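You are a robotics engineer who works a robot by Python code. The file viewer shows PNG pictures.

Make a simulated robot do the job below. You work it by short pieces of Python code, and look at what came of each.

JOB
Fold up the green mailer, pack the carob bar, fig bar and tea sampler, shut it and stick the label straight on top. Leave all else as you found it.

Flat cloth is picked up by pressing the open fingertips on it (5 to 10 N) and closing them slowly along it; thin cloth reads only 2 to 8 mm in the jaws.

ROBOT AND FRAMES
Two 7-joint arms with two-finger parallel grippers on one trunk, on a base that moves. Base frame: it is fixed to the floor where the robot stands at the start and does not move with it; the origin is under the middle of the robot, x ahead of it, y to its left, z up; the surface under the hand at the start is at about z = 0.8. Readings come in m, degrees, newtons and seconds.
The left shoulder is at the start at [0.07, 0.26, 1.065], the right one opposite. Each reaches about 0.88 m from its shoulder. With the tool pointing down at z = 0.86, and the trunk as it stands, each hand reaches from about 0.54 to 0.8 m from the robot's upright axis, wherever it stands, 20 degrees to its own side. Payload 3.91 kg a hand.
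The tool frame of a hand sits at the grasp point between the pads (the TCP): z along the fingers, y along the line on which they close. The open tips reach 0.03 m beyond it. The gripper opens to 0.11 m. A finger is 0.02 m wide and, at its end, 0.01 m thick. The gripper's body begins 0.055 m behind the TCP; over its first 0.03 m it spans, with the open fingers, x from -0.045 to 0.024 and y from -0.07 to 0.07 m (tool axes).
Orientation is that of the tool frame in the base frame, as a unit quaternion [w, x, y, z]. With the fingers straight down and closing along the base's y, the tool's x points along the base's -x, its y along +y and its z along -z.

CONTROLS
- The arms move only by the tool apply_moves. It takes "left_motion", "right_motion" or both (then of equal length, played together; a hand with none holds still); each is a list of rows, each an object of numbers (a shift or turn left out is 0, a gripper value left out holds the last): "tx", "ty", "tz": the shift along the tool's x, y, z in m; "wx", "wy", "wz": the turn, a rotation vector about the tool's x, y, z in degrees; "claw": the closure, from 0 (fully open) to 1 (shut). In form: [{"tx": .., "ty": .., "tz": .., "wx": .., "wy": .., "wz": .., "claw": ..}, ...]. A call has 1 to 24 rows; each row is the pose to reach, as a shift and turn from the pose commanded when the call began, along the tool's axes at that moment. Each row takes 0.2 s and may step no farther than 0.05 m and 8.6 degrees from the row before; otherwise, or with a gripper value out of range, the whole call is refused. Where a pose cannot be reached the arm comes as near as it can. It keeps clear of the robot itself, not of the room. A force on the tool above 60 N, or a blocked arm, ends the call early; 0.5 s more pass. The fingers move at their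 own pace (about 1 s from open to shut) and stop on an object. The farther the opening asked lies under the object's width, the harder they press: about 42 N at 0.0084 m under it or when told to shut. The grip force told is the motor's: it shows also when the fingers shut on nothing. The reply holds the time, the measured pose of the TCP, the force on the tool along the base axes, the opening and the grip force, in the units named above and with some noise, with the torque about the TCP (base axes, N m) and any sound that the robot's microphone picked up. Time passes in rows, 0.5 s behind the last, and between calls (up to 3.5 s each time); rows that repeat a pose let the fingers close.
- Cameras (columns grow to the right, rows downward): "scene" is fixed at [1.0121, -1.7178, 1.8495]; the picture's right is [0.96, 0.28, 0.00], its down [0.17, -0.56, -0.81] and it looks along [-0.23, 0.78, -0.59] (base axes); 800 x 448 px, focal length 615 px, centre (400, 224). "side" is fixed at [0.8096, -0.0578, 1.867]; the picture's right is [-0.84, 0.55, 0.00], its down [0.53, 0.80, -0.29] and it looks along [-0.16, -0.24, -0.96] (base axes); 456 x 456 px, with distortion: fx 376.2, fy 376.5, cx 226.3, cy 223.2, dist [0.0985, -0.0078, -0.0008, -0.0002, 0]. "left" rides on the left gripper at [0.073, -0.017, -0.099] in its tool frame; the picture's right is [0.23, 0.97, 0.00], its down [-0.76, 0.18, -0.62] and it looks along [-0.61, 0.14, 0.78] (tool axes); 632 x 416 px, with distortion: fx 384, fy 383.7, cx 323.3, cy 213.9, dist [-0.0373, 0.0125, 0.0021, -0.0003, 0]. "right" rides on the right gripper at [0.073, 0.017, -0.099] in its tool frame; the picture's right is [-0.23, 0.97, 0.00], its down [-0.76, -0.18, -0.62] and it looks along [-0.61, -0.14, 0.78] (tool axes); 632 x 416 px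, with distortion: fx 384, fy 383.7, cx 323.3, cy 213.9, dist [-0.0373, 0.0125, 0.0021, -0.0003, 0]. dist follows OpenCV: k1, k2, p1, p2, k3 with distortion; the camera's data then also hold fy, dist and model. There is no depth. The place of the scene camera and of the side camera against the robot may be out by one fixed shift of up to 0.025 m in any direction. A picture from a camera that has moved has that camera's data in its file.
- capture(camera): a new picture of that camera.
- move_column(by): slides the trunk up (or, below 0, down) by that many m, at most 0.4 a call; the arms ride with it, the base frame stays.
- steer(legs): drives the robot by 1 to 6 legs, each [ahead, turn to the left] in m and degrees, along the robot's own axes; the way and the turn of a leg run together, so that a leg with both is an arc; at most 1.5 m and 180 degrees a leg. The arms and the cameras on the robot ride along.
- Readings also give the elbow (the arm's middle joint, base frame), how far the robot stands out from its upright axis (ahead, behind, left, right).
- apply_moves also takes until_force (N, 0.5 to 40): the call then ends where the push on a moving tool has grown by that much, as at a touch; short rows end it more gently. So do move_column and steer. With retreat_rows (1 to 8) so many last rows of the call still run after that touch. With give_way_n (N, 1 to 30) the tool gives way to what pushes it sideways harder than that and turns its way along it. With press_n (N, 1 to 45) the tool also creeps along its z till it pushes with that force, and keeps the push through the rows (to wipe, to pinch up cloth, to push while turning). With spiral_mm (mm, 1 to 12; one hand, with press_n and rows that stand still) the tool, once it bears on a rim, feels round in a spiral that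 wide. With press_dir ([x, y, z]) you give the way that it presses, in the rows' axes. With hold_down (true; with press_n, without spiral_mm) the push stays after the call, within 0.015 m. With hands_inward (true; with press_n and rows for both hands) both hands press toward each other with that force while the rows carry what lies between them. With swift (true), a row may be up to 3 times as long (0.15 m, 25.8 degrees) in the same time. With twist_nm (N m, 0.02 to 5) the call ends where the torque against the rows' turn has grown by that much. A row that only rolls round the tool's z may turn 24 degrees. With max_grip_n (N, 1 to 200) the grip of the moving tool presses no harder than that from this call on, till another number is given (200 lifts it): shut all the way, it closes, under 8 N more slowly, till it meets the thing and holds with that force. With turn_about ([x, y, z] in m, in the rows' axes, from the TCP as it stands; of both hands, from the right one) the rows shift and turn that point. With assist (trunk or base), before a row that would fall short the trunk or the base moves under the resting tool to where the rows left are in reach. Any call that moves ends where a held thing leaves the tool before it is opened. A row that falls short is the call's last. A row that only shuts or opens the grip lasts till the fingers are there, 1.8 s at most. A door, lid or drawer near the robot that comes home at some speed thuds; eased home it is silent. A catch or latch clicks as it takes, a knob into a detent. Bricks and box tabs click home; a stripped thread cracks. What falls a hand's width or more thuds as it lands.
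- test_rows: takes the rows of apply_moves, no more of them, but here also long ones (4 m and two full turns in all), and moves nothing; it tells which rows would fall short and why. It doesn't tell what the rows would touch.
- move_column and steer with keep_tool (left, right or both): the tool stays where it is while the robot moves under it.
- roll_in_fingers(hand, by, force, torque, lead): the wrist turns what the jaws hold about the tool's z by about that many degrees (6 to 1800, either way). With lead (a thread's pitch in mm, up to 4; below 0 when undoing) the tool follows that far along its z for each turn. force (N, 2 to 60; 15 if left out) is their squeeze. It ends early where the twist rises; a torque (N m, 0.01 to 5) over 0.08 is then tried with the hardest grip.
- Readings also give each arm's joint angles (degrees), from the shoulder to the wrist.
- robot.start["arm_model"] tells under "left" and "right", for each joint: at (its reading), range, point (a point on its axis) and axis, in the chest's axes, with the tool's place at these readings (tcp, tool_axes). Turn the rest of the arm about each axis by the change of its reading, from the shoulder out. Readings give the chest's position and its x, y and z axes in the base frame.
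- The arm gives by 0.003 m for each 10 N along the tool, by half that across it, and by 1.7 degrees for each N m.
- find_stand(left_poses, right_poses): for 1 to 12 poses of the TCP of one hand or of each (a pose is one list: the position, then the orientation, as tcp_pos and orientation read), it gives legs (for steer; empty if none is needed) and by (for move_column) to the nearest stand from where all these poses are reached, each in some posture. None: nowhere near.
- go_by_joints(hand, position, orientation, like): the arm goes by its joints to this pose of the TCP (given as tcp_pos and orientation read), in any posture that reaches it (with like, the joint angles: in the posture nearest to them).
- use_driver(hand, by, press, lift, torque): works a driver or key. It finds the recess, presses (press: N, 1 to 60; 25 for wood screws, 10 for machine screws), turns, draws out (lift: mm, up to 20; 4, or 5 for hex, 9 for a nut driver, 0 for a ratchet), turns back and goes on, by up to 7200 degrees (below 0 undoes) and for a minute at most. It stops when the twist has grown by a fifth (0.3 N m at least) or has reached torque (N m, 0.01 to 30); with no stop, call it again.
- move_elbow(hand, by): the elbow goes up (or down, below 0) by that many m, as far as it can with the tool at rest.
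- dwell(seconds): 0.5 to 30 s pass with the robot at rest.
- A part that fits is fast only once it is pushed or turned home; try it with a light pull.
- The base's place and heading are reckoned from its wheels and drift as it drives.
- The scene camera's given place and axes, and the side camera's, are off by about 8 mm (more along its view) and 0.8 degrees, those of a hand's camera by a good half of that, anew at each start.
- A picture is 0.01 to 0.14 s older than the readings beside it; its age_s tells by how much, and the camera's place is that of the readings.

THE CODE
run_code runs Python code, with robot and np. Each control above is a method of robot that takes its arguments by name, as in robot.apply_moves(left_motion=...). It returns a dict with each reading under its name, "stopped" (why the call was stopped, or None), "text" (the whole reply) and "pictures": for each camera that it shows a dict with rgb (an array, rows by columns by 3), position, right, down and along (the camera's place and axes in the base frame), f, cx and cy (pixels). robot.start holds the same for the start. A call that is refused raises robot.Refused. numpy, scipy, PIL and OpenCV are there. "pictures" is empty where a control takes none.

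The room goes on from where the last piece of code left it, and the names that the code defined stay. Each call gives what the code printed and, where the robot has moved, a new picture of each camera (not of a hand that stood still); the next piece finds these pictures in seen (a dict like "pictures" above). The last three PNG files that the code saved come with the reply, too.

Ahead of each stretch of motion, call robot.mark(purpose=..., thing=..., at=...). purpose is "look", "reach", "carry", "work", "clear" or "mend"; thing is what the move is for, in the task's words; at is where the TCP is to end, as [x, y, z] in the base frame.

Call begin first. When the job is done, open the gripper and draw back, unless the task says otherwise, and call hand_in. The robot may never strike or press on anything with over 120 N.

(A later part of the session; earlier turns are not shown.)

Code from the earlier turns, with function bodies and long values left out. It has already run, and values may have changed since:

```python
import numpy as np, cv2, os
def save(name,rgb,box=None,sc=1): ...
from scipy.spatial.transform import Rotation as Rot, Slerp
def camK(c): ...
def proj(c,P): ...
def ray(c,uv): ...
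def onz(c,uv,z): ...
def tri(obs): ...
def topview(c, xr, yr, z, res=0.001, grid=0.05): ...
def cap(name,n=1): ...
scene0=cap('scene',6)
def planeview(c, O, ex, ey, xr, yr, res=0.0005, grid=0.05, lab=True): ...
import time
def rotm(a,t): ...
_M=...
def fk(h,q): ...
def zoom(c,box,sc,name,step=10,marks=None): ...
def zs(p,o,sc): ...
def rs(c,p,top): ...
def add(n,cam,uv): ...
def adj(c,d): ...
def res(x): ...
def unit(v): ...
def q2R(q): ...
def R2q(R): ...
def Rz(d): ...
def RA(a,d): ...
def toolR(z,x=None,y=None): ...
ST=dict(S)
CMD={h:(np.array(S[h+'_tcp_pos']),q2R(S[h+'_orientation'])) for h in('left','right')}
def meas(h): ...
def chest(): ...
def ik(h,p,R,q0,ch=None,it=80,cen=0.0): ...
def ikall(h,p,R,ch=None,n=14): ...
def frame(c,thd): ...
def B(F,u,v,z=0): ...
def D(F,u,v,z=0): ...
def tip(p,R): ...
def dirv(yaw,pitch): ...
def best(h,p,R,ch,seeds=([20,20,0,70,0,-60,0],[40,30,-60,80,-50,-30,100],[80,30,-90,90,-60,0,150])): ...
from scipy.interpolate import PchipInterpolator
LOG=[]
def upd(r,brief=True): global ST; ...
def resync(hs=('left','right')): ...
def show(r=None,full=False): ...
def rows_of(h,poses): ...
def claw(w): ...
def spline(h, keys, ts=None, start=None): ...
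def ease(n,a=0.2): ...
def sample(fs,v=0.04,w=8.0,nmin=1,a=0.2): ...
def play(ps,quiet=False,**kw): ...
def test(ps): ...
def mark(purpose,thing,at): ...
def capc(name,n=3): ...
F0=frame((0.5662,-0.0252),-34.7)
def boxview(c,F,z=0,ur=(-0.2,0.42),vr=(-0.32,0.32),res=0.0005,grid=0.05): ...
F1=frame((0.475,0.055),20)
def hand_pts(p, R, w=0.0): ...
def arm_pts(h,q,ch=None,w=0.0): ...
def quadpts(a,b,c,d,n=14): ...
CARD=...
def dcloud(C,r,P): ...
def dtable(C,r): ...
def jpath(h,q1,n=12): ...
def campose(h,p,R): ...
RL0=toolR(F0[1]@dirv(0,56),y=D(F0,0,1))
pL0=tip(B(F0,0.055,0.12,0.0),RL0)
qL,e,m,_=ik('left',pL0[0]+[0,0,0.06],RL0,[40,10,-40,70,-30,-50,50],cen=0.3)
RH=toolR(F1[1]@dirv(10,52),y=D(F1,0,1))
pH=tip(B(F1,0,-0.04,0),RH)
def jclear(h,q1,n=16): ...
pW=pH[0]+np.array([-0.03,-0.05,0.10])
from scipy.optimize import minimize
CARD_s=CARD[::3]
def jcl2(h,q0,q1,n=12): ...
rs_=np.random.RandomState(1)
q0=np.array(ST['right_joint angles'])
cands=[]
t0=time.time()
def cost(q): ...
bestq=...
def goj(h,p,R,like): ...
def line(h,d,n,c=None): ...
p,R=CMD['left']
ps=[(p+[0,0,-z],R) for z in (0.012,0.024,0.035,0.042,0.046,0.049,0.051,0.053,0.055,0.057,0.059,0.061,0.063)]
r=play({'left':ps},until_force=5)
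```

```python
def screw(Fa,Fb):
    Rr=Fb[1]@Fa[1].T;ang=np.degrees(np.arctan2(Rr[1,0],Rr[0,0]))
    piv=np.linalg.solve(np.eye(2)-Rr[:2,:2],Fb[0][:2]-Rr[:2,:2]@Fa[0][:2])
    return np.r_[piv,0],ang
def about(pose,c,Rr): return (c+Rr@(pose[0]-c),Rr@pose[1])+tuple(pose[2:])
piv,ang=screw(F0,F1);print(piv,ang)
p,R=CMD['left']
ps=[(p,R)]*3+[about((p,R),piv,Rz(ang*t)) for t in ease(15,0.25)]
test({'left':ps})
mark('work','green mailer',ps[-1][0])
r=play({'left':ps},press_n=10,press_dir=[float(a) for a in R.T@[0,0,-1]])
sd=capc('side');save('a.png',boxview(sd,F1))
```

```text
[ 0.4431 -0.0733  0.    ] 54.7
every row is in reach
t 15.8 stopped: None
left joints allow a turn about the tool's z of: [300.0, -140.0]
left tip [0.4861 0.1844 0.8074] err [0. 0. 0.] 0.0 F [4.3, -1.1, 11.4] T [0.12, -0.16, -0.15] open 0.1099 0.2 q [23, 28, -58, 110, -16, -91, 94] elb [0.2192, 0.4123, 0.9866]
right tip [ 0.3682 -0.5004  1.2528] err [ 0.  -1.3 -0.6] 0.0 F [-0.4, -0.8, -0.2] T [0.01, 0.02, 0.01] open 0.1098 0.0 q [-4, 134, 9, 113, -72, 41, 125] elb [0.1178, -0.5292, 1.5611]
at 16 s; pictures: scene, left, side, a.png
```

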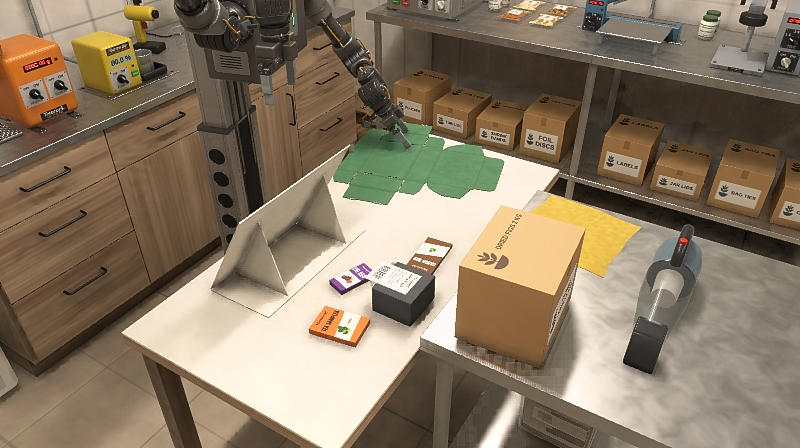

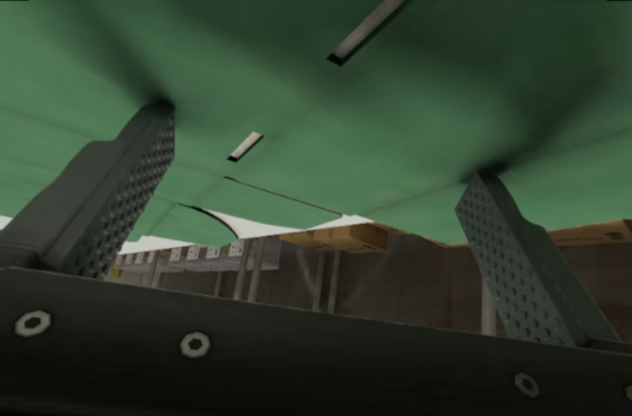

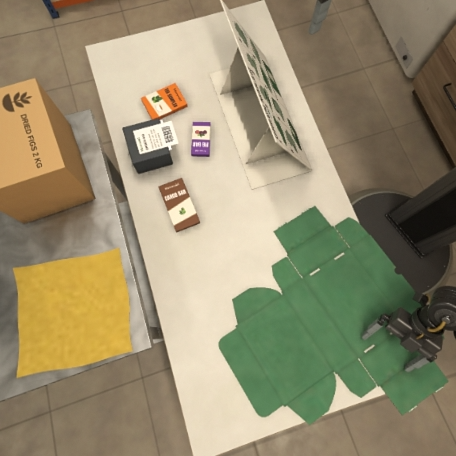

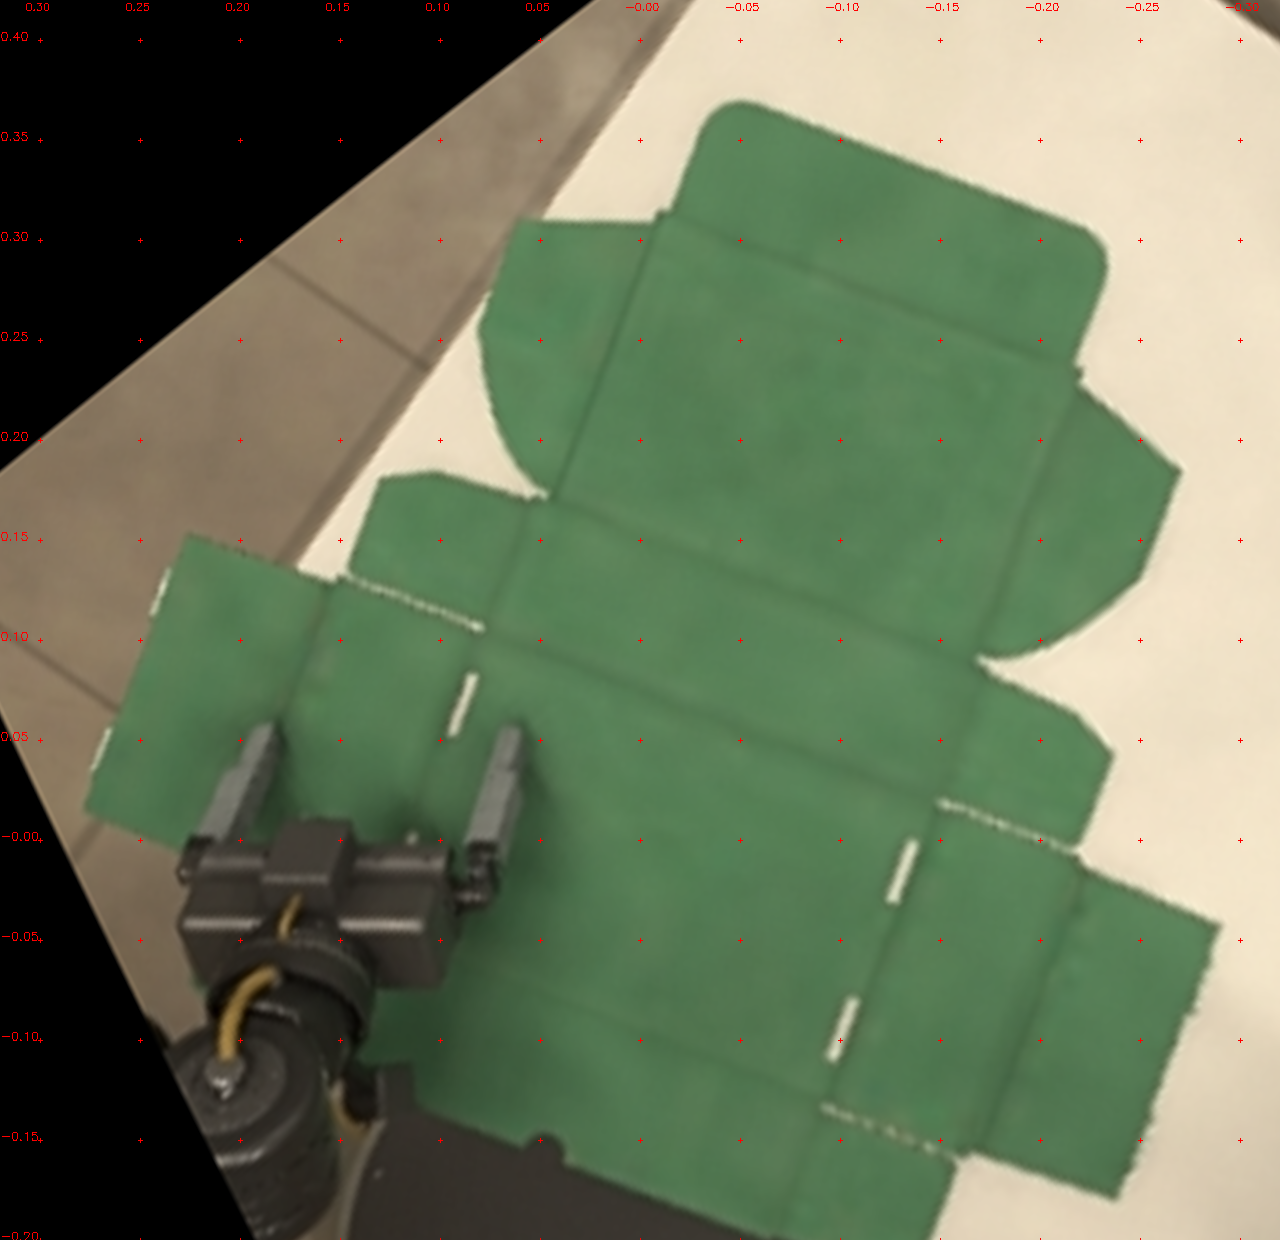

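```python
MODEL=np.array([[0.043,0.1185],[-0.043,0.1185],[0.043,-0.1185],[-0.043,-0.1185]])
def fitframe(model,world):
    m=np.asarray(model)[:,:2];w=np.asarray(world)[:,:2];mc,wc=m.mean(0),w.mean(0)
    H=(m-mc).T@(w-wc);a=np.arctan2(H[0,1]-H[1,0],H[0,0]+H[1,1]);Rm=Rz(np.degrees(a))[:2,:2]
    c=wc-Rm@mc;print('frame',c,np.degrees(a),'res',np.abs(m@Rm.T+c-w).max())
    return frame(c,np.degrees(a))
def bv(F,px,top=0.42,left=0.32,res=0.0005,z=0): return B(F,top-px[1]*res,left-px[0]*res,z)
F2=fitframe(MODEL[[0,2,3]],[bv(F1,p) for p in((463,705),(903,872),(843,1029))])
for q in([38,2,-20,130,45,-95,8],[42,2,-20,130,45,-92,8],[40,0,-18,132,48,-92,4]):
    q=np.array(q,float);p,R,pts,_=fk('right',q);print(p+chest()[0],R[:,2],jclear('right',q,24))
q=np.array([40,0,-18,130,48,-94,4.]);p,R,pts,_=fk('right',q);pv=p+chest()[0]
jpath('right',q,8)
```

```text
frame [0.4641 0.0445] -0.6534287484630188 res 0.0012494971968914081
[ 0.595  -0.1844  1.236 ] [ 0.9221  0.2325 -0.3092] 0.05459535899549692
[ 0.6012 -0.1888  1.2811] [ 0.9572  0.2089 -0.2001] 0.04817181274005197
[ 0.5923 -0.1927  1.2736] [ 0.9559  0.2258 -0.1879] 0.05329133894702853
  0.00 [ 0.3674 -0.5018  1.2829] z [ 0. -0. -1.] elb [ 0.12 -0.53  1.56] card 0.192 table 0.452
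  0.14 [ 0.4443 -0.4984  1.233 ] z [ 0.43  0.2  -0.88] elb [ 0.09 -0.6   1.46] card 0.141 table 0.403
  0.29 [ 0.5213 -0.4666  1.2337] z [ 0.78  0.35 -0.52] elb [ 0.09 -0.64  1.34] card 0.134 table 0.398
  0.43 [ 0.5738 -0.4419  1.2704] z [ 0.95  0.29 -0.08] elb [ 0.12 -0.63  1.22] card 0.112 table 0.346
  0.57 [ 0.5983 -0.4332  1.2996] z [0.98 0.04 0.2 ] elb [ 0.17 -0.58  1.12] card 0.122 table 0.242
  0.71 [ 0.6103 -0.4112  1.2922] z [ 0.97 -0.19  0.17] elb [ 0.24 -0.49  1.05] card 0.091 table 0.175
  0.86 [ 0.6176 -0.3336  1.2631] z [ 0.99 -0.15 -0.07] elb [ 0.29 -0.38  1.02] card 0.061 table 0.148
  1.00 [ 0.5986 -0.1889  1.2593] z [ 0.94  0.24 -0.25] elb [ 0.34 -0.25  1.03] card 0.068 table 0.164
at 16 s; pictures: none, as the robot has not moved
```

```python
q=np.array([31,-1,-15,131,48,-98,4.]);print(jclear('right',q,30))
q2=np.array([33,-1,-18,130,48,-98,4.]);print(jclear('right',q2,30))
if jclear('right',q2,30)>jclear('right',q,30): q=q2
p,R,pts,_=fk('right',q);pv=p+chest()[0]
mark('reach','green mailer',pH[0])
r=goj('right',pv,R,q)
RH=toolR(F2[1]@dirv(20,52),y=F2[1]@[-0.34,0.94,0]);pH=tip(B(F2,0.0,-0.05,0.0),RH)
ps=sample({'right':spline('right',[(pH[0]+[0,-0.02,0.14],RH,1),(pH[0]+[0,0,0.02],RH,1)])})
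test(ps)
def simq(h,ps,q=None,cen=0.0):
    q=np.array(ST[h+'_joint angles']) if q is None else q;out=[]
    for x_ in ps:
        q,e,m,pts=ik(h,x_[0],x_[1],q,it=30,cen=cen);out.append((q,e,m,pts[3]))
    return out
for q,e,m,el in simq('right',ps['right'])[::3]:
    C,rr=arm_pts('right',q);print(q.round(0),'%.4f'%e,el.round(2),'card %.3f table %.3f'%(dcloud(C,rr,CARD),dtable(C,rr)))
```

```text
0.05945454501422557
0.06466900317443061
t 21.9 stopped: None
left tip [0.4856 0.1845 0.8073] err [-0.4  0.1  0. ] 0.2 F [2.8, -1.0, 11.8] T [0.14, -0.16, -0.07] open 0.1099 0.1 q [22, 28, -58, 110, -16, -91, 94] elb [0.2189, 0.4148, 0.983]
right tip [ 0.6079 -0.1663  1.1776] err [-1.   0.8  3.1] 0.7 F [-0.2, -0.5, 0.3] T [0.03, -0.04, -0.04] open 0.1098 0.1 q [-66, 140, 62, 130, -36, -53, -172] elb [0.3558, -0.4811, 1.413]
right hand would fall short: row 4, 5, 6, 7, 8, 9, 10, 11, 12, 13, 14, 15, 16, 17 (row 4: joint 1, 2 at its end (1 is at the shoulder); short by 0.035 m and 8.0 degrees; another posture of the arm reaches the last pose; with assist the robot looks for a place from which the rows are in reach)
[ -65.  140.   59.  131.  -33.  -53. -172.] 0.0106 [ 0.36 -0.48  1.41] card 0.153 table 0.347
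[ -66.  147.   64.  136.  -55.  -51. -164.] 0.0445 [ 0.38 -0.44  1.42] card 0.154 table 0.331
[ -66.  147.   63.  144.  -84.  -52. -134.] 0.2274 [ 0.38 -0.44  1.42] card 0.104 table 0.321
[ -66.  147.   16.  144.   17.  -85. -172.] 0.4174 [ 0.38 -0.46  1.4 ] card 0.070 table 0.246
[ -66.  147.   28.  138.   -5.  -84. -172.] 0.4175 [ 0.38 -0.45  1.41] card 0.061 table 0.257
[ -66.  147.   35.  138.  -20.  -93. -172.] 0.4787 [ 0.38 -0.45  1.41] card 0.070 table 0.271
at 22 s; pictures: scene, right, side
```

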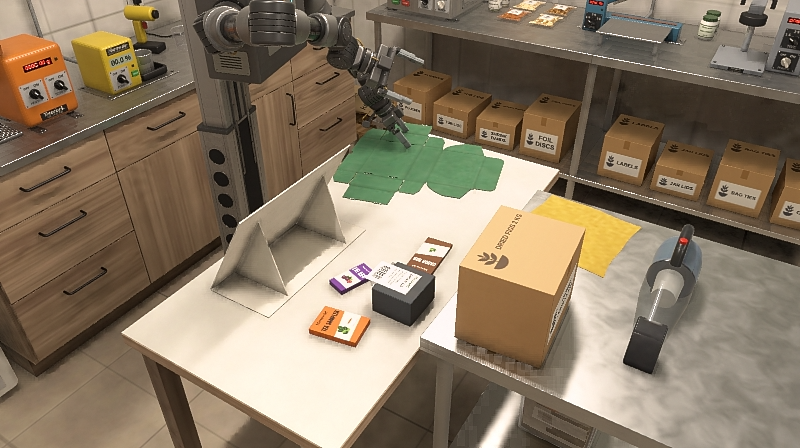

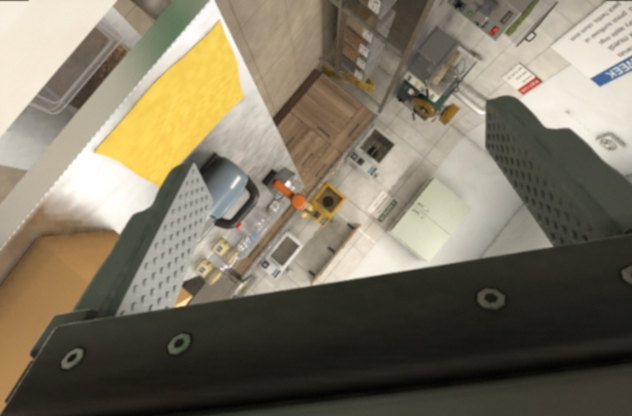

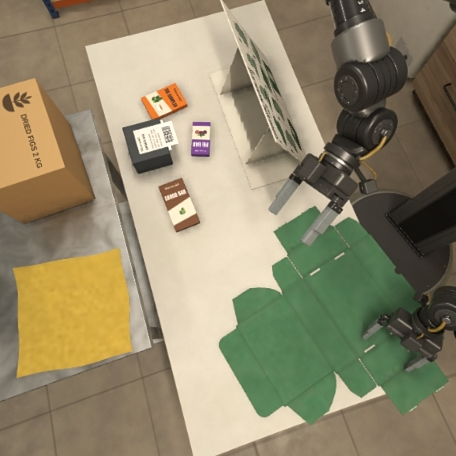

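```python
print(LOG[-1]['text'])
resync(['right'])
def jmetrics(h,q0,q1,n=12):
    P_=[];d=9;dl=9;sc=9
    Cl,rl=arm_pts('left',np.array(ST['left_joint angles']),w=0.11)
    for t in np.linspace(0,1,n):
        q=q0+(q1-q0)*t;C,r=arm_pts(h,q,w=0.11);d=min(d,dcloud(C,r,CARD_s),dtable(C,r));P_.append(fk(h,q)[0]+chest()[0])
        dl=min(dl,np.min(np.linalg.norm(C[:,None]-Cl[None],axis=2)-r[:,None]-rl[None]))
    P_=np.array(P_);L=P_[0]+np.linspace(0,1,n)[:,None]*(P_[-1]-P_[0])
    return d,dl,np.linalg.norm(P_-L,axis=1).max(),min(P_[0,2],P_[-1,2])-P_[:,2].min()
q0=np.array(ST['right_joint angles']);cands=[];t0=time.time();pWW=pH[0]+[0,-0.03,0.08]
def cost(q):
    p,R,pts,_=fk('right',q);p=p+chest()[0];rg=_M['right']['rg']
    m=np.minimum(q-rg[:,0],rg[:,1]-q);d,dl,dev,sink=jmetrics('right',q0,q,10)
    return np.linalg.norm(p-pWW)+0.1*np.arccos(np.clip(R[:,2]@RH[:,2],-1,1))+8*max(0,0.075-d)+8*max(0,0.07-dl)+5*max(0,dev-0.175)+5*max(0,sink-0.03)+0.01*np.maximum(0,12-m).sum()+0.01*max(0,q[1]-60)+0.01*max(0,abs(q[5])-75)
for s in([55,45,-30,122,-30,-40,90],[55,45,-30,122,-30,-40,-90],[40,50,-30,120,-30,-30,0],[20,55,-10,125,-50,-30,60]):
    o=minimize(cost,s,method='Nelder-Mead',options=dict(maxfev=450,initial_simplex=np.r_[[s],np.array(s)+12*np.eye(7)]))
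    p,R,pts,_=fk('right',o.x);print(o.x.round(0),'%.2f'%o.fun,p+chest()[0],R[:,2],R[:,0],pts[3]+chest()[0],np.round(jmetrics('right',q0,o.x,20),3))
print(time.time()-t0)
```

```text
clock: 21.9
left_tcp_pos: [0.4695, 0.1788, 0.832]
left_orientation: [0.294, -0.162, 0.941, 0.05]
left_contact_force: [2.8, -1.0, 11.8]
left_torque: [0.14, -0.16, -0.07]
left_opening: 0.1099
left_finger_force: 0.1
left_joint angles: [22.4, 27.8, -57.8, 110.4, -15.9, -90.9, 93.7]
left_elbow: [0.2189, 0.4148, 0.983]
right_tcp_pos: [0.5819, -0.1746, 1.1899]
right_orientation: [0.464, 0.196, 0.817, 0.281]
right_contact_force: [-0.2, -0.5, 0.3]
right_torque: [0.03, -0.04, -0.04]
right_opening: 0.1098
right_finger_force: 0.1
right_joint angles: [-65.9, 140.0, 61.5, 130.3, -35.9, -53.4, -171.8]
right_elbow: [0.3558, -0.4811, 1.413]
trunk travel left (down, up): [-0.81, 0.13]
robot x, y, heading: [0.0023, 0.0004, 0.3]
stands out: [0.616, 0.284, 0.489, 0.561]
chest position: [-0.0, -0.0005, 1.2994]
chest axes: [[1.0, 0.0, 0.0004], [0.0, 1.0, 0.0006], [-0.0004, -0.0006, 1.0]]
[  9.  60.  -2. 132. -18.   5.  50.] 0.53 [ 0.4808 -0.2665  1.2476] [0.6113 0.7748 0.1612] [ 0.4181 -0.1432 -0.897 ] [ 0.1307 -0.5877  1.1167] [0.072 0.292 0.176 0.   ]
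[  11.   60.   20.  132.  -62.   31. -136.] 0.49 [ 0.3946 -0.2887  1.2097] [ 0.2798  0.9251 -0.2568] [-0.4701  0.3652  0.8035] [ 0.1313 -0.5938  1.1284] [0.074 0.292 0.174 0.   ]
[  5.  60.  -9. 132. -12.  19. -61.] 0.50 [ 0.4351 -0.2319  1.2173] [0.4147 0.8797 0.2329] [ 0.6341 -0.4629  0.6194] [ 0.1172 -0.5857  1.1094] [0.075 0.292 0.176 0.017]
[  9.  59.  31. 132. -72.  11.  26.] 0.50 [ 0.444  -0.3637  1.2053] [ 0.6416  0.6703 -0.3729] [ 0.5005 -0.7342 -0.4587] [ 0.1241 -0.5947  1.1276] [0.073 0.292 0.177 0.   ]
22.25798487663269
at 22 s; pictures: none, as the robot has not moved
```

```python
for qt in ([11,60,-5,130,-20,0,55],[14,58,-10,130,-22,-5,60]):
    qt=np.array(qt,float);print(np.round(jmetrics('right',q0,qt,24),3))
    p,R,pts,_=fk('right',qt);pv=p+chest()[0];print(pv,R[:,2])
    f=spline('right',[(pH[0]+[0,-0.03,0.16],RH,1),(pH[0]+[0,0,0.02],RH,1)],start=(pv,R,0))
    ps=sample({'right':f})
    for q,e,m,el in simq('right',ps['right'],qt)[::3]:
        C,rr=arm_pts('right',q);print('  ',q.round(0),'%.4f'%e,el.round(2),'card %.3f table %.3f'%(dcloud(C,rr,CARD),dtable(C,rr)))
```

```text
[0.052 0.292 0.19  0.   ]
[ 0.5039 -0.2757  1.2245] [0.6837 0.7249 0.0844]
   [ 12.  60.  -6. 131. -21.  -2.  56.] 0.0000 [ 0.14 -0.59  1.12] card 0.056 table 0.245
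   [ 24.  59. -17. 141. -32. -26.  72.] 0.0000 [ 0.18 -0.58  1.13] card 0.077 table 0.249
   [ 76.  46. -69. 144. -75. -54. 143.] 0.0483 [ 0.35 -0.51  1.24] card 0.118 table 0.302
   [ 129.   -3. -147.  144.  -20.  -60.  172.] 0.0518 [ 0.38 -0.23  1.52] card 0.219 table 0.284
   [ 127.  -23. -147.  136.  -24.  -52.  172.] 0.1475 [ 0.36 -0.1   1.48] card 0.248 table 0.215
   [  90.    2. -116.  125.  -80.  -52.  172.] 0.1143 [ 0.45 -0.24  1.28] card 0.171 table 0.144
   [ 64.   8. -98. 112. -84. -66. 172.] 0.0014 [ 0.41 -0.28  1.13] card 0.055 table 0.072
   [  62.   11. -104.  107.  -58.  -68.  150.] 0.0000 [ 0.4  -0.3   1.11] card 0.044 table 0.024
[0.035 0.292 0.214 0.014]
[ 0.512  -0.2593  1.2004] [0.7018 0.7119 0.0255]
   [ 15.  58. -11. 131. -23.  -8.  61.] 0.0000 [ 0.15 -0.58  1.11] card 0.039 table 0.235
   [ 33.  55. -27. 142. -42. -37.  85.] 0.0000 [ 0.22 -0.56  1.12] card 0.093 table 0.247
   [  99.   31. -104.  144.  -73.  -59.  172.] 0.0231 [ 0.41 -0.43  1.35] card 0.157 table 0.285
   [ 131.  -23. -147.  140.  -10.  -58.  172.] 0.1510 [ 0.34 -0.1   1.51] card 0.281 table 0.245
   [ 105.   -7. -132.  128.  -59.  -48.  172.] 0.1318 [ 0.43 -0.19  1.38] card 0.218 table 0.160
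   [  68.    7. -100.  114.  -84.  -63.  172.] 0.0210 [ 0.42 -0.28  1.15] card 0.063 table 0.085
   [  63.   10. -106.  107.  -58.  -67.  152.] 0.0000 [ 0.4  -0.3   1.12] card 0.046 table 0.025
at 22 s; pictures: none, as the robot has not moved
```

```python
RH=toolR(F2[1]@dirv(30,48),y=F2[1]@[-0.5,0.87,0]);pH=tip(B(F2,0.0,-0.05,0.0),RH)
qt=np.array([9,60,-2,132,-18,3,50.]);print(np.round(jmetrics('right',q0,qt,24),3))
for off in([0,0,0.06],[0,-0.02,0.10]):
  for seed in([15,10,-50,110,0,-70,40],[25,20,-65,115,-10,-70,70],[35,25,-80,110,-10,-70,80]):
    qh,e,m,pts=ik('right',pH[0]+off,RH,seed);print(qh.round(0),'%.4f %.0f'%(e,m),pts[3].round(2),np.round(jmetrics('right',qt,qh,24),3))
```

```text
[0.07  0.292 0.177 0.   ]
[ 15.  15. -53. 116.  -5. -74.  35.] 0.0000 28 [ 0.18 -0.34  0.94] [0.012 0.048 0.1   0.   ]
[ 26.  20. -63. 115. -23. -73.  66.] 0.0000 29 [ 0.24 -0.37  0.98] [0.019 0.048 0.084 0.   ]
[ 33.  22. -69. 115. -30. -73.  78.] 0.0000 29 [ 0.27 -0.37  1.  ] [0.023 0.048 0.078 0.   ]
[  3.   3. -30. 123. -21. -82.  24.] 0.0000 21 [ 0.12 -0.26  0.92] [0.009 0.058 0.097 0.   ]
[  7.  -3. -18. 121. -67. -82.  58.] 0.0000 17 [ 0.14 -0.23  0.93] [0.01  0.058 0.093 0.   ]
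[  9.  -5. -14. 120. -84. -83.  71.] 0.0000 0 [ 0.16 -0.22  0.93] [0.011 0.058 0.096 0.001]
at 22 s; pictures: none, as the robot has not moved
```

```python
pH=tip(B(F2,0.0,-0.07,0.0),RH)
qh,e,m,pts=ik('right',pH[0]+[0,-0.015,0.07],RH,[26,20,-63,115,-23,-73,66]);print(qh,e,m)
def cost(q):
    rg=_M['right']['rg'];m=np.minimum(q-rg[:,0],rg[:,1]-q);c=0
    for a_,b_ in((q0,q),(q,qh)):
        d,dl,dev,sink=jmetrics('right',a_,b_,9)
        c+=10*max(0,0.08-d)+5*max(0,dev-0.165)+5*max(0,sink-0.03)+0.0005*np.linalg.norm(a_-b_)
    return c+0.01*np.maximum(0,10-m).sum()+0.01*max(0,q[1]-75)+0.01*max(0,abs(q[5])-75)
t0=time.time();outs=[]
for s in([9,70,-12,132,-18,25,50],[0,72,-20,130,-10,30,0],[30,70,-40,130,-30,10,60],[-15,70,10,132,-40,30,0]):
    o=minimize(cost,s,method='Nelder-Mead',options=dict(maxfev=350,initial_simplex=np.r_[[s],np.array(s)+10*np.eye(7)]))
    p,R,pts,_=fk('right',o.x);outs.append((o.fun,o.x));print(o.x.round(0),'%.2f'%o.fun,p+chest()[0],R[:,2],np.round(jmetrics('right',q0,o.x,24),3),np.round(jmetrics('right',o.x,qh,24),3))
print(time.time()-t0)
```

```text
[ 19.5719  20.8356 -48.5075 119.4554 -39.8746 -72.8399  69.079 ] 8.721627336950096e-06 24.544628020253697
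[ 20.  40. -17. 134.  36. -18.  38.] 0.29 [ 0.5124 -0.3683  1.3647] [ 0.6969 -0.045   0.7158] [0.093 0.292 0.164 0.   ] [0.07  0.076 0.109 0.   ]
[  8.  37.  -5. 134.  17.  -6.  22.] 0.28 [ 0.4933 -0.3379  1.3224] [0.6829 0.1789 0.7083] [0.094 0.292 0.166 0.   ] [0.07  0.076 0.097 0.   ]
[ 49.  65.  -6. 137.  -7. -12.  22.] 0.32 [ 0.4132 -0.2837  1.544 ] [0.4814 0.6122 0.6272] [0.165 0.292 0.165 0.   ] [0.064 0.078 0.165 0.   ]
[  3.  70. -20. 137.   8.  50.  -1.] 0.34 [ 0.305  -0.228   1.2646] [-0.1133  0.8854  0.4507] [0.089 0.292 0.12  0.02 ] [0.069 0.078 0.089 0.   ]
47.18978261947632
at 22 s; pictures: none, as the robot has not moved
```

```python
qt=outs[0][1];p,R,pts,_=fk('right',qt)
mark('mend','green mailer',pH[0])
r=goj('right',p+chest()[0],R,qt)
qn=np.array(ST['right_joint angles'])
mt=jmetrics('right',qn,qh,24);print(mt)
if np.abs(qn-qt).max()<12 and mt[0]>0.055:
    mark('reach','green mailer',pH[0])
    r=goj('right',pH[0]+[0,-0.015,0.07],RH,qh)
```

```text
Traceback (most recent call last):
  File "code26", line 4, in <module>
    r=goj('right',p+chest()[0],R,qt)
  File "code17", line 12, in goj
    r=upd(robot.go_by_joints(hand=h,position=[float(a) for a in p],orientation=R2q(R),like=[float(a) for a in like]))
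          ~~~~~~~~~~~~~~~~~~^^^^^^^^^^^^^^^^^^^^^^^^^^^^^^^^^^^^^^^^^^^^^^^^^^^^^^^^^^^^^^^^^^^^^^^^^^^^^^^^^^^^^^^^
Refused: it found no way there; nothing moved
at 22 s; pictures: scene, side
```

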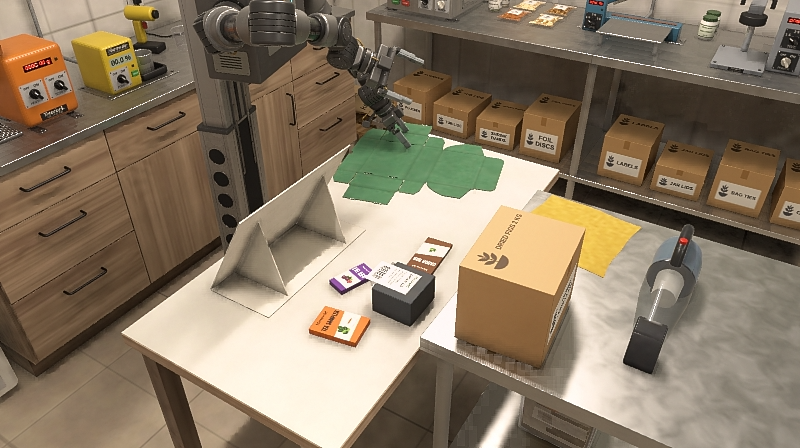

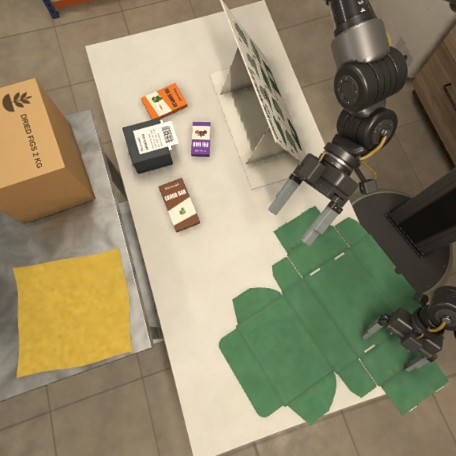

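```python
for h in('left','right'):
    p,R,pts,_=fk(h,ST[h+'_joint angles']);print(p+chest()[0]-meas(h)[0],np.degrees(Rot.from_matrix(R@meas(h)[1].T).magnitude()))
qs=np.array([-3.6,134.0,9.2,113.3,-72.6,41.2,125.0])
print(jmetrics('right',qs,np.array([33,-1,-18,130,48,-98,4.]),30))
print(jmetrics('right',qs,q0,30))
jpath('right',qt,8)
for q in (qt,qh,np.array([33,-1,-18,130,48,-98,4.]),outs[3][1],np.array([9,60,-2,132,-18,3,50.])):
    p,R,pts,_=fk('right',q)
    print(robot.find_stand(right_poses=[[float(a) for a in p+chest()[0]]+R2q(R)])['text'])
```

```text
[0.0007 0.001  0.0004] 0.19801974767133357
[ 0.0004  0.0002 -0.0013] 0.08525706123179708
(0.06751484002020863, np.float64(0.26682719915965747), np.float64(0.17230235436199193), np.float64(0.0040404936776550215))
(0.12308491562351034, np.float64(0.2921889688150049), np.float64(0.08213528176403244), np.float64(0.005321344775758963))
  0.00 [ 0.5823 -0.1744  1.1886] z [ 0.87  0.28 -0.41] elb [ 0.36 -0.48  1.41] card 0.155 table 0.332
  0.14 [ 0.5896 -0.2805  1.2342] z [ 0.92  0.17 -0.34] elb [ 0.27 -0.55  1.43] card 0.135 table 0.362
  0.29 [ 0.5744 -0.364   1.2685] z [ 0.96  0.12 -0.24] elb [ 0.19 -0.61  1.4 ] card 0.159 table 0.410
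  0.43 [ 0.551  -0.4186  1.2883] z [ 0.99  0.11 -0.1 ] elb [ 0.12 -0.63  1.34] card 0.181 table 0.443
  0.57 [ 0.5313 -0.4427  1.2991] z [0.99 0.11 0.09] elb [ 0.09 -0.64  1.25] card 0.163 table 0.382
  0.71 [ 0.5204 -0.4392  1.3102] z [0.95 0.09 0.31] elb [ 0.09 -0.61  1.16] card 0.141 table 0.294
  0.86 [ 0.5164 -0.4126  1.3305] z [0.84 0.04 0.54] elb [ 0.13 -0.56  1.08] card 0.111 table 0.212
  1.00 [ 0.5124 -0.3683  1.3647] z [ 0.7  -0.04  0.72] elb [ 0.2  -0.5   1.03] card 0.092 table 0.158
legs: []
by: 0.0
legs: []
by: 0.0
legs: []
by: 0.0
legs: []
by: 0.0
legs: []
by: 0.0
at 22 s; pictures: scene, side
```

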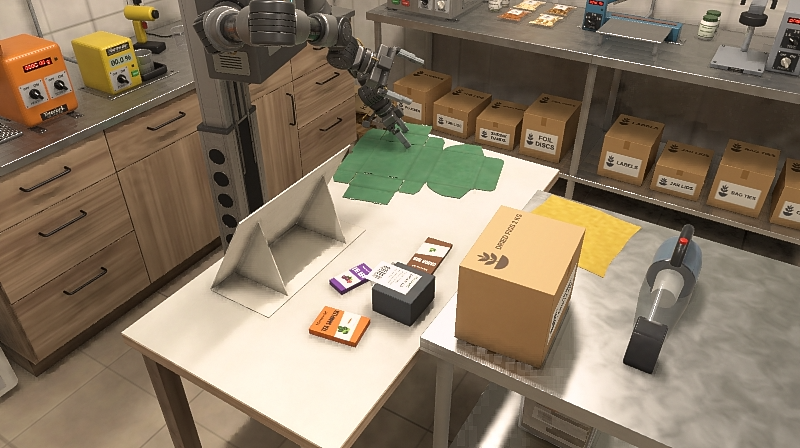

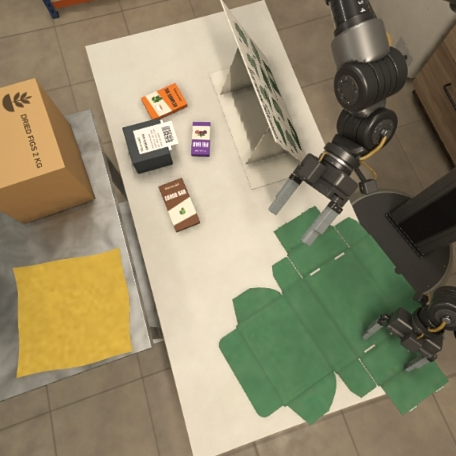

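```python
sc=cap('scene',4)
save('a.png',np.concatenate([scene0['rgb'][130:340,200:400],sc['rgb'][130:340,200:400]],1),None,3)
for qq in (outs[1][1],q0+(qt-q0)*0.8,q0+(qt-q0)*0.65):
    p,R,pts,_=fk('right',qq);print(qq.round(0),p+chest()[0],np.round(jmetrics('right',q0,qq,16),3))
    try:
        r=goj('right',p+chest()[0],R,qq);break
    except robot.Refused as e: print(e)
```

```text
[  8.  37.  -5. 134.  17.  -6.  22.] [ 0.4933 -0.3379  1.3224] [0.093 0.292 0.166 0.   ]
it found no way there; nothing moved
[  3.  60.  -1. 133.  22. -25.  -4.] [ 0.5175 -0.4256  1.3209] [0.124 0.292 0.114 0.   ]
it found no way there; nothing moved
[-10.  75.  10. 133.  11. -31. -36.] [ 0.5242 -0.4439  1.3045] [0.147 0.292 0.08  0.   ]
it found no way there; nothing moved
at 22 s; pictures: scene, side, a.png
```

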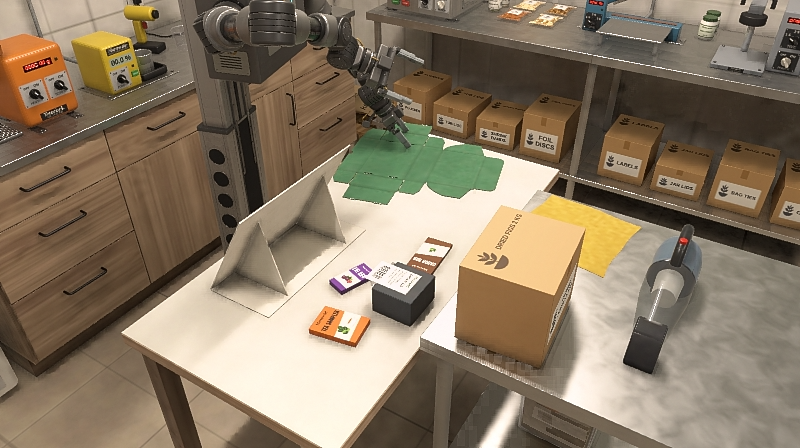

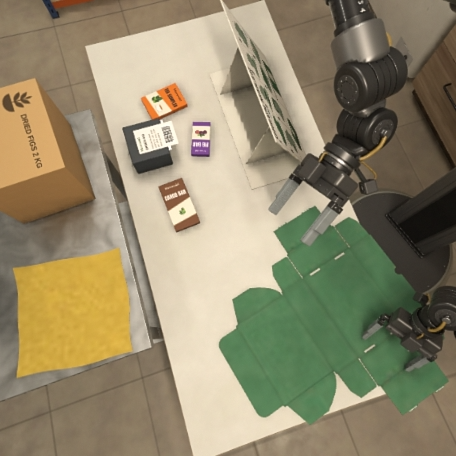

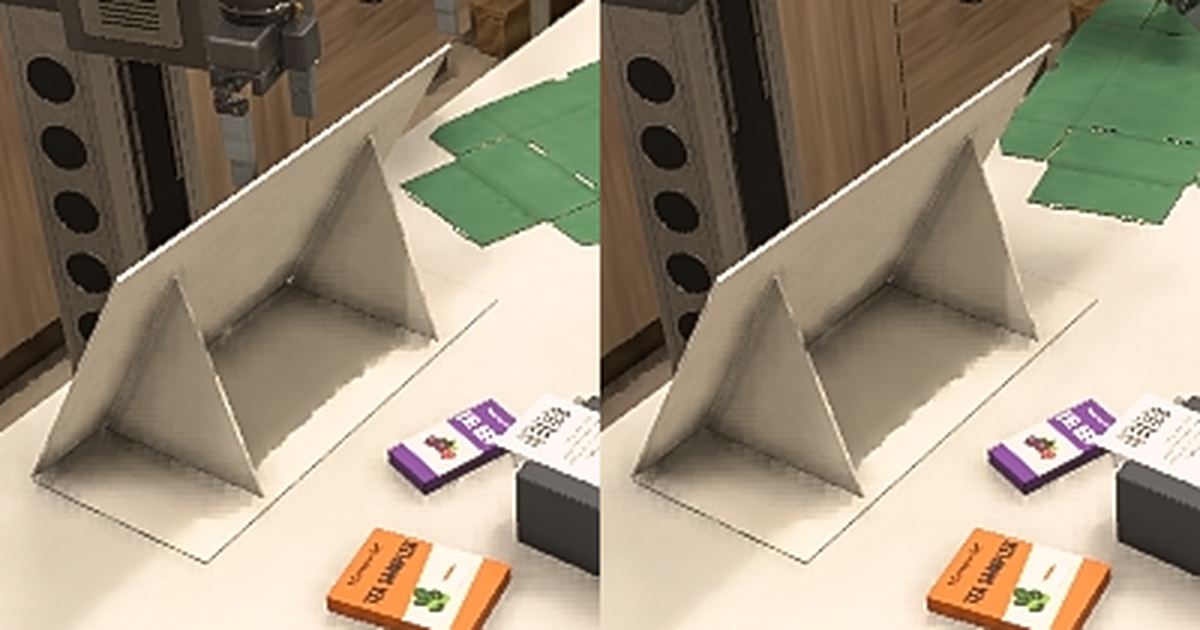

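```python
def jointcurve(h,qs,cl=(0,0)):
    qs=np.array(qs);d=np.r_[0,np.cumsum(np.linalg.norm(np.diff(qs,axis=0),axis=1))];f=PchipInterpolator(d/d[-1],qs)
    p0,R0,_,_=fk(h,qs[0]);dp=CMD[h][0]-(p0+chest()[0])
    def g(t):
        p,R,_,_=fk(h,f(t));return (p+chest()[0]+dp*(1-t),R,cl[0]+(cl[1]-cl[0])*t)
    return g
def simrep(h,ps,q=None,step=3,cen=0.0):
    out=simq(h,ps,q,cen);dm=9
    for i,(q,e,m,el) in enumerate(out):
        C,rr=arm_pts(h,q,w=0.05);d=dcloud(C,rr,CARD);dm=min(dm,d)
        if step and (i%step==0 or i==len(out)-1): print('  ',i,q.round(0),'%.4f'%e,el.round(2),'card %.3f table %.3f'%(d,dtable(C,rr)))
    return dm,max(o[1] for o in out),out
for via in ([3,70,-20,130,8,40,-60],[0,60,0,128,10,0,-60],[8,37,-5,130,17,-6,-60]):
    for qe in (qh,):
        ps=sample({'right':jointcurve('right',[q0,np.array(via,float),qe],(0,1))},a=0.1)
        print(via,len(ps['right']));print(simrep('right',ps['right'],step=6)[:2]);test(ps)
```

```text
[3, 70, -20, 130, 8, 40, -60] 58
   0 [ -65.  140.   61.  130.  -36.  -52. -171.] 0.0000 [ 0.35 -0.49  1.41] card 0.154 table 0.352
   6 [ -62.  123.   62.  130.  -34.  -24. -156.] 0.0000 [ 0.28 -0.56  1.4 ] card 0.118 table 0.338
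   12 [ -61.  102.   64.  130.  -26.    7. -132.] 0.0000 [ 0.17 -0.62  1.34] card 0.138 table 0.373
   18 [ -66.   91.   60.  130.   -6.   27. -107.] 0.0000 [ 0.11 -0.64  1.3 ] card 0.146 table 0.398
   24 [-66.  94.  39. 130.  24.  37. -80.] 0.0000 [ 0.12 -0.64  1.3 ] card 0.113 table 0.343
   30 [-66. 125.   4. 130.  80.  38. -52.] 0.0303 [ 0.28 -0.57  1.36] card 0.089 table 0.301
   36 [-66. 136.  11. 132.  84.  28. -27.] 0.1355 [ 0.33 -0.52  1.38] card 0.099 table 0.330
   42 [-66. 147.  16. 135.  84.   5.  -2.] 0.2227 [ 0.38 -0.46  1.4 ] card 0.114 table 0.350
   48 [ -66.  147.  107.  144.   84.  -61. -161.] 1.0646 [ 0.37 -0.44  1.44] card 0.308 table 0.510
   54 [ -66.  147.   11.  126.   54.  -30. -172.] 0.5172 [ 0.38 -0.46  1.4 ] card 0.082 table 0.268
   57 [ -66.  147.   15.  128.   46.  -39. -172.] 0.5069 [ 0.38 -0.46  1.4 ] card 0.096 table 0.262
(0.07351806612057486, np.float64(1.0646113709755094))
right hand would fall short: row 13, 14, 15, 16, 17, 18, 19, 20, 21, 22, 23, 24 (row 13: joint 4 at its end (1 is at the shoulder); short by 0.015 m and 245.0 degrees; another posture of the arm reaches the last pose; with assist the robot looks for a place from which the rows are in reach)
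[0, 60, 0, 128, 10, 0, -60] 57
   0 [ -65.  139.   62.  130.  -36.  -53. -171.] 0.0000 [ 0.35 -0.49  1.41] card 0.155 table 0.354
   6 [ -61.  121.   65.  130.  -30.  -36. -155.] 0.0000 [ 0.27 -0.57  1.39] card 0.152 table 0.399
   12 [ -60.   99.   69.  130.  -16.  -18. -131.] 0.0000 [ 0.15 -0.63  1.34] card 0.194 table 0.457
   18 [ -66.   88.   66.  129.    9.   -7. -105.] 0.0000 [ 0.09 -0.64  1.29] card 0.195 table 0.422
   24 [-66.  91.  45. 128.  41.  -2. -77.] 0.0000 [ 0.11 -0.64  1.29] card 0.142 table 0.369
   30 [-66. 116.  14. 127.  84.  -4. -47.] 0.0174 [ 0.24 -0.6   1.34] card 0.094 table 0.308
   36 [-66. 128.  23. 130.  84. -12. -22.] 0.1619 [ 0.31 -0.55  1.37] card 0.105 table 0.349
   42 [-66. 144.  27. 136.  84. -27.  -4.] 0.2724 [ 0.37 -0.47  1.4 ] card 0.134 table 0.374
   48 [ -66.  147.    3.  120.   76.  -20. -172.] 0.5423 [ 0.37 -0.47  1.4 ] card 0.059 table 0.304
   54 [ -66.  147.   13.  127.   50.  -36. -172.] 0.5109 [ 0.38 -0.46  1.4 ] card 0.088 table 0.263
   56 [ -66.  147.   15.  128.   47.  -39. -172.] 0.5070 [ 0.38 -0.46  1.4 ] card 0.096 table 0.262
(0.05886581284173138, np.float64(0.5772484767490843))
right hand would fall short: row 12, 14, 15, 16, 17, 18, 19, 20, 21, 22, 23, 24 (row 12: joint 2, 7 at its end (1 is at the shoulder); short by 0.016 m and 206.0 degrees; another posture of the arm reaches the last pose; with assist the robot looks for a place from which the rows are in reach)
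[8, 37, -5, 130, 17, -6, -60] 65
   0 [ -65.  139.   62.  130.  -36.  -53. -171.] 0.0000 [ 0.35 -0.49  1.41] card 0.155 table 0.354
   6 [ -61.  119.   65.  130.  -30.  -40. -161.] 0.0000 [ 0.26 -0.58  1.39] card 0.149 table 0.404
   12 [ -61.   95.   69.  130.  -11.  -25. -142.] 0.0000 [ 0.13 -0.64  1.32] card 0.192 table 0.442
   18 [ -66.   84.   59.  130.   24.  -15. -120.] 0.0000 [ 0.07 -0.64  1.28] card 0.182 table 0.413
   24 [-66.  95.  33. 130.  68. -10. -98.] 0.0000 [ 0.13 -0.64  1.3 ] card 0.131 table 0.332
   30 [-66. 113.  32. 132.  84.  -7. -78.] 0.1253 [ 0.23 -0.6   1.34] card 0.124 table 0.360
   36 [-66. 124.  37. 138.  84.   0. -64.] 0.2494 [ 0.29 -0.56  1.37] card 0.152 table 0.391
   42 [-66. 136.  37. 142.  84.  -1. -48.] 0.3328 [ 0.34 -0.51  1.39] card 0.166 table 0.401
   48 [-66. 147.  45. 144.  84.  -8. -60.] 0.5220 [ 0.38 -0.45  1.41] card 0.208 table 0.427
   54 [ -66.  147.   10.  122.   76.  -22. -172.] 0.5544 [ 0.37 -0.46  1.4 ] card 0.078 table 0.333
   60 [ -66.  147.   12.  126.   55.  -33. -172.] 0.5160 [ 0.38 -0.46  1.4 ] card 0.085 table 0.272
   64 [ -66.  147.   15.  128.   46.  -39. -172.] 0.5067 [ 0.38 -0.46  1.4 ] card 0.096 table 0.262
(0.07521490275684647, np.float64(0.9366334343531046))
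right hand would fall short: row 11 (row 11: joint 1, 7 at its end (1 is at the shoulder); short by 0.015 m and 222.0 degrees; another posture of the arm reaches the last pose; with assist the robot looks for a place from which the rows are in reach)
at 22 s; pictures: scene, side
```

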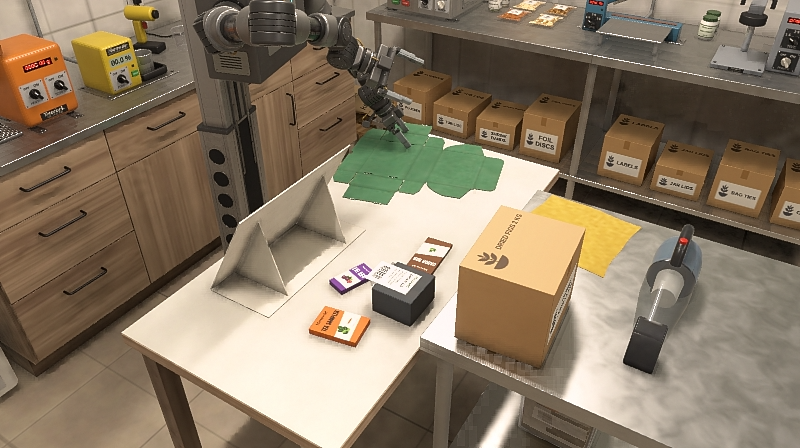

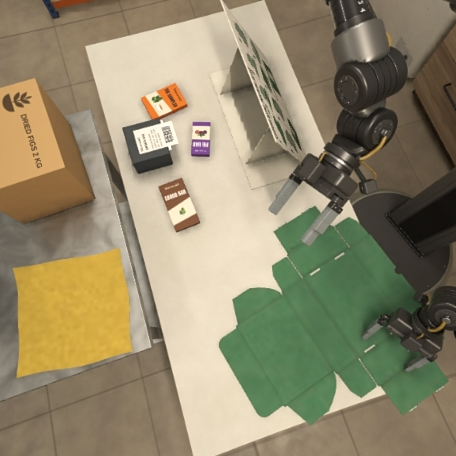

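```python
def rows_of(h,poses):
    p0,R0=CMD[h];out=[];prev=np.zeros(3)
    for ps in poses:
        t=R0.T@(ps[0]-p0);w=np.degrees(Rot.from_matrix(R0.T@ps[1]).as_rotvec());n=np.linalg.norm(w)
        if n>1e-6:
            w2=w-360*w/n
            if np.linalg.norm(w2-prev)<np.linalg.norm(w-prev): w=w2
        prev=w
        d=dict(tx=float(t[0]),ty=float(t[1]),tz=float(t[2]),wx=float(w[0]),wy=float(w[1]),wz=float(w[2]))
        if len(ps)>2 and ps[2] is not None: d['claw']=float(np.clip(ps[2],0,1))
        out.append(d)
    return out
for via in ([8,37,-5,130,17,-6,-60],[8,37,-5,130,17,-6,0]):
    ps=sample({'right':jointcurve('right',[q0,np.array(via,float),qh],(0,1))},a=0.1);test(ps)
q1=np.array([-25,80,25,128,-8,-25,-110.])
ps=sample({'right':jointcurve('right',[q0,q1],(0,0.6))},a=0.15);print(len(ps['right']),ps['right'][-1][0]);simrep('right',ps['right'],step=5);r=test(ps)
if 'every row' in r['text']:
    mark('mend','green mailer',ps['right'][-1][0]);r=play(ps)
```

```text
right hand would fall short: row 11, 12, 13, 14, 15, 16, 17, 18, 19, 20, 21, 22, 23, 24 (row 11: joint 1, 5 at its end (1 is at the shoulder); short by 0.017 m and 15.0 degrees; another posture of the arm reaches the last pose; with assist the robot looks for a place from which the rows are in reach)
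right hand would fall short: row 13, 14, 15, 16, 17, 18, 19, 20, 21, 22, 23, 24 (row 13: joint 1, 5 at its end (1 is at the shoulder); short by 0.018 m and 13.0 degrees; another posture of the arm reaches the last pose; with assist the robot looks for a place from which the rows are in reach)
20 [ 0.5336 -0.4584  1.2356]
   0 [ -65.  139.   61.  130.  -36.  -53. -171.] 0.0000 [ 0.35 -0.49  1.41] card 0.153 table 0.354
   5 [ -61.  121.   62.  130.  -35.  -46. -155.] 0.0000 [ 0.27 -0.57  1.39] card 0.124 table 0.379
   10 [ -60.  103.   63.  129.  -28.  -38. -138.] 0.0000 [ 0.17 -0.62  1.34] card 0.129 table 0.395
   15 [ -63.   90.   62.  128.  -12.  -29. -119.] 0.0000 [ 0.1  -0.64  1.3 ] card 0.137 table 0.403
   19 [ -66.   86.   58.  128.    3.  -25. -109.] 0.0000 [ 0.08 -0.64  1.28] card 0.127 table 0.390
every row is in reach
t 27.0 stopped: None
right joints allow a turn about the tool's z of: [280.0, -60.0]
left tip [0.4856 0.1845 0.8073] err [-0.5  0.1 -0.1] 0.1 F [3.8, -1.2, 12.4] T [0.11, -0.19, -0.11] open 0.1099 0.2 q [23, 28, -58, 110, -16, -91, 94] elb [0.2167, 0.4131, 0.9891]
right tip [ 0.5631 -0.4539  1.231 ] err [ 0.1 -0.7 -1.8] 0.4 F [0.0, -0.4, -0.6] T [0.04, 0.0, 0.0] open 0.0444 0.0 q [-40, 84, 34, 128, 0, -25, -110] elb [0.0731, -0.6389, 1.2686]
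at 27 s; pictures: scene, right, side
```

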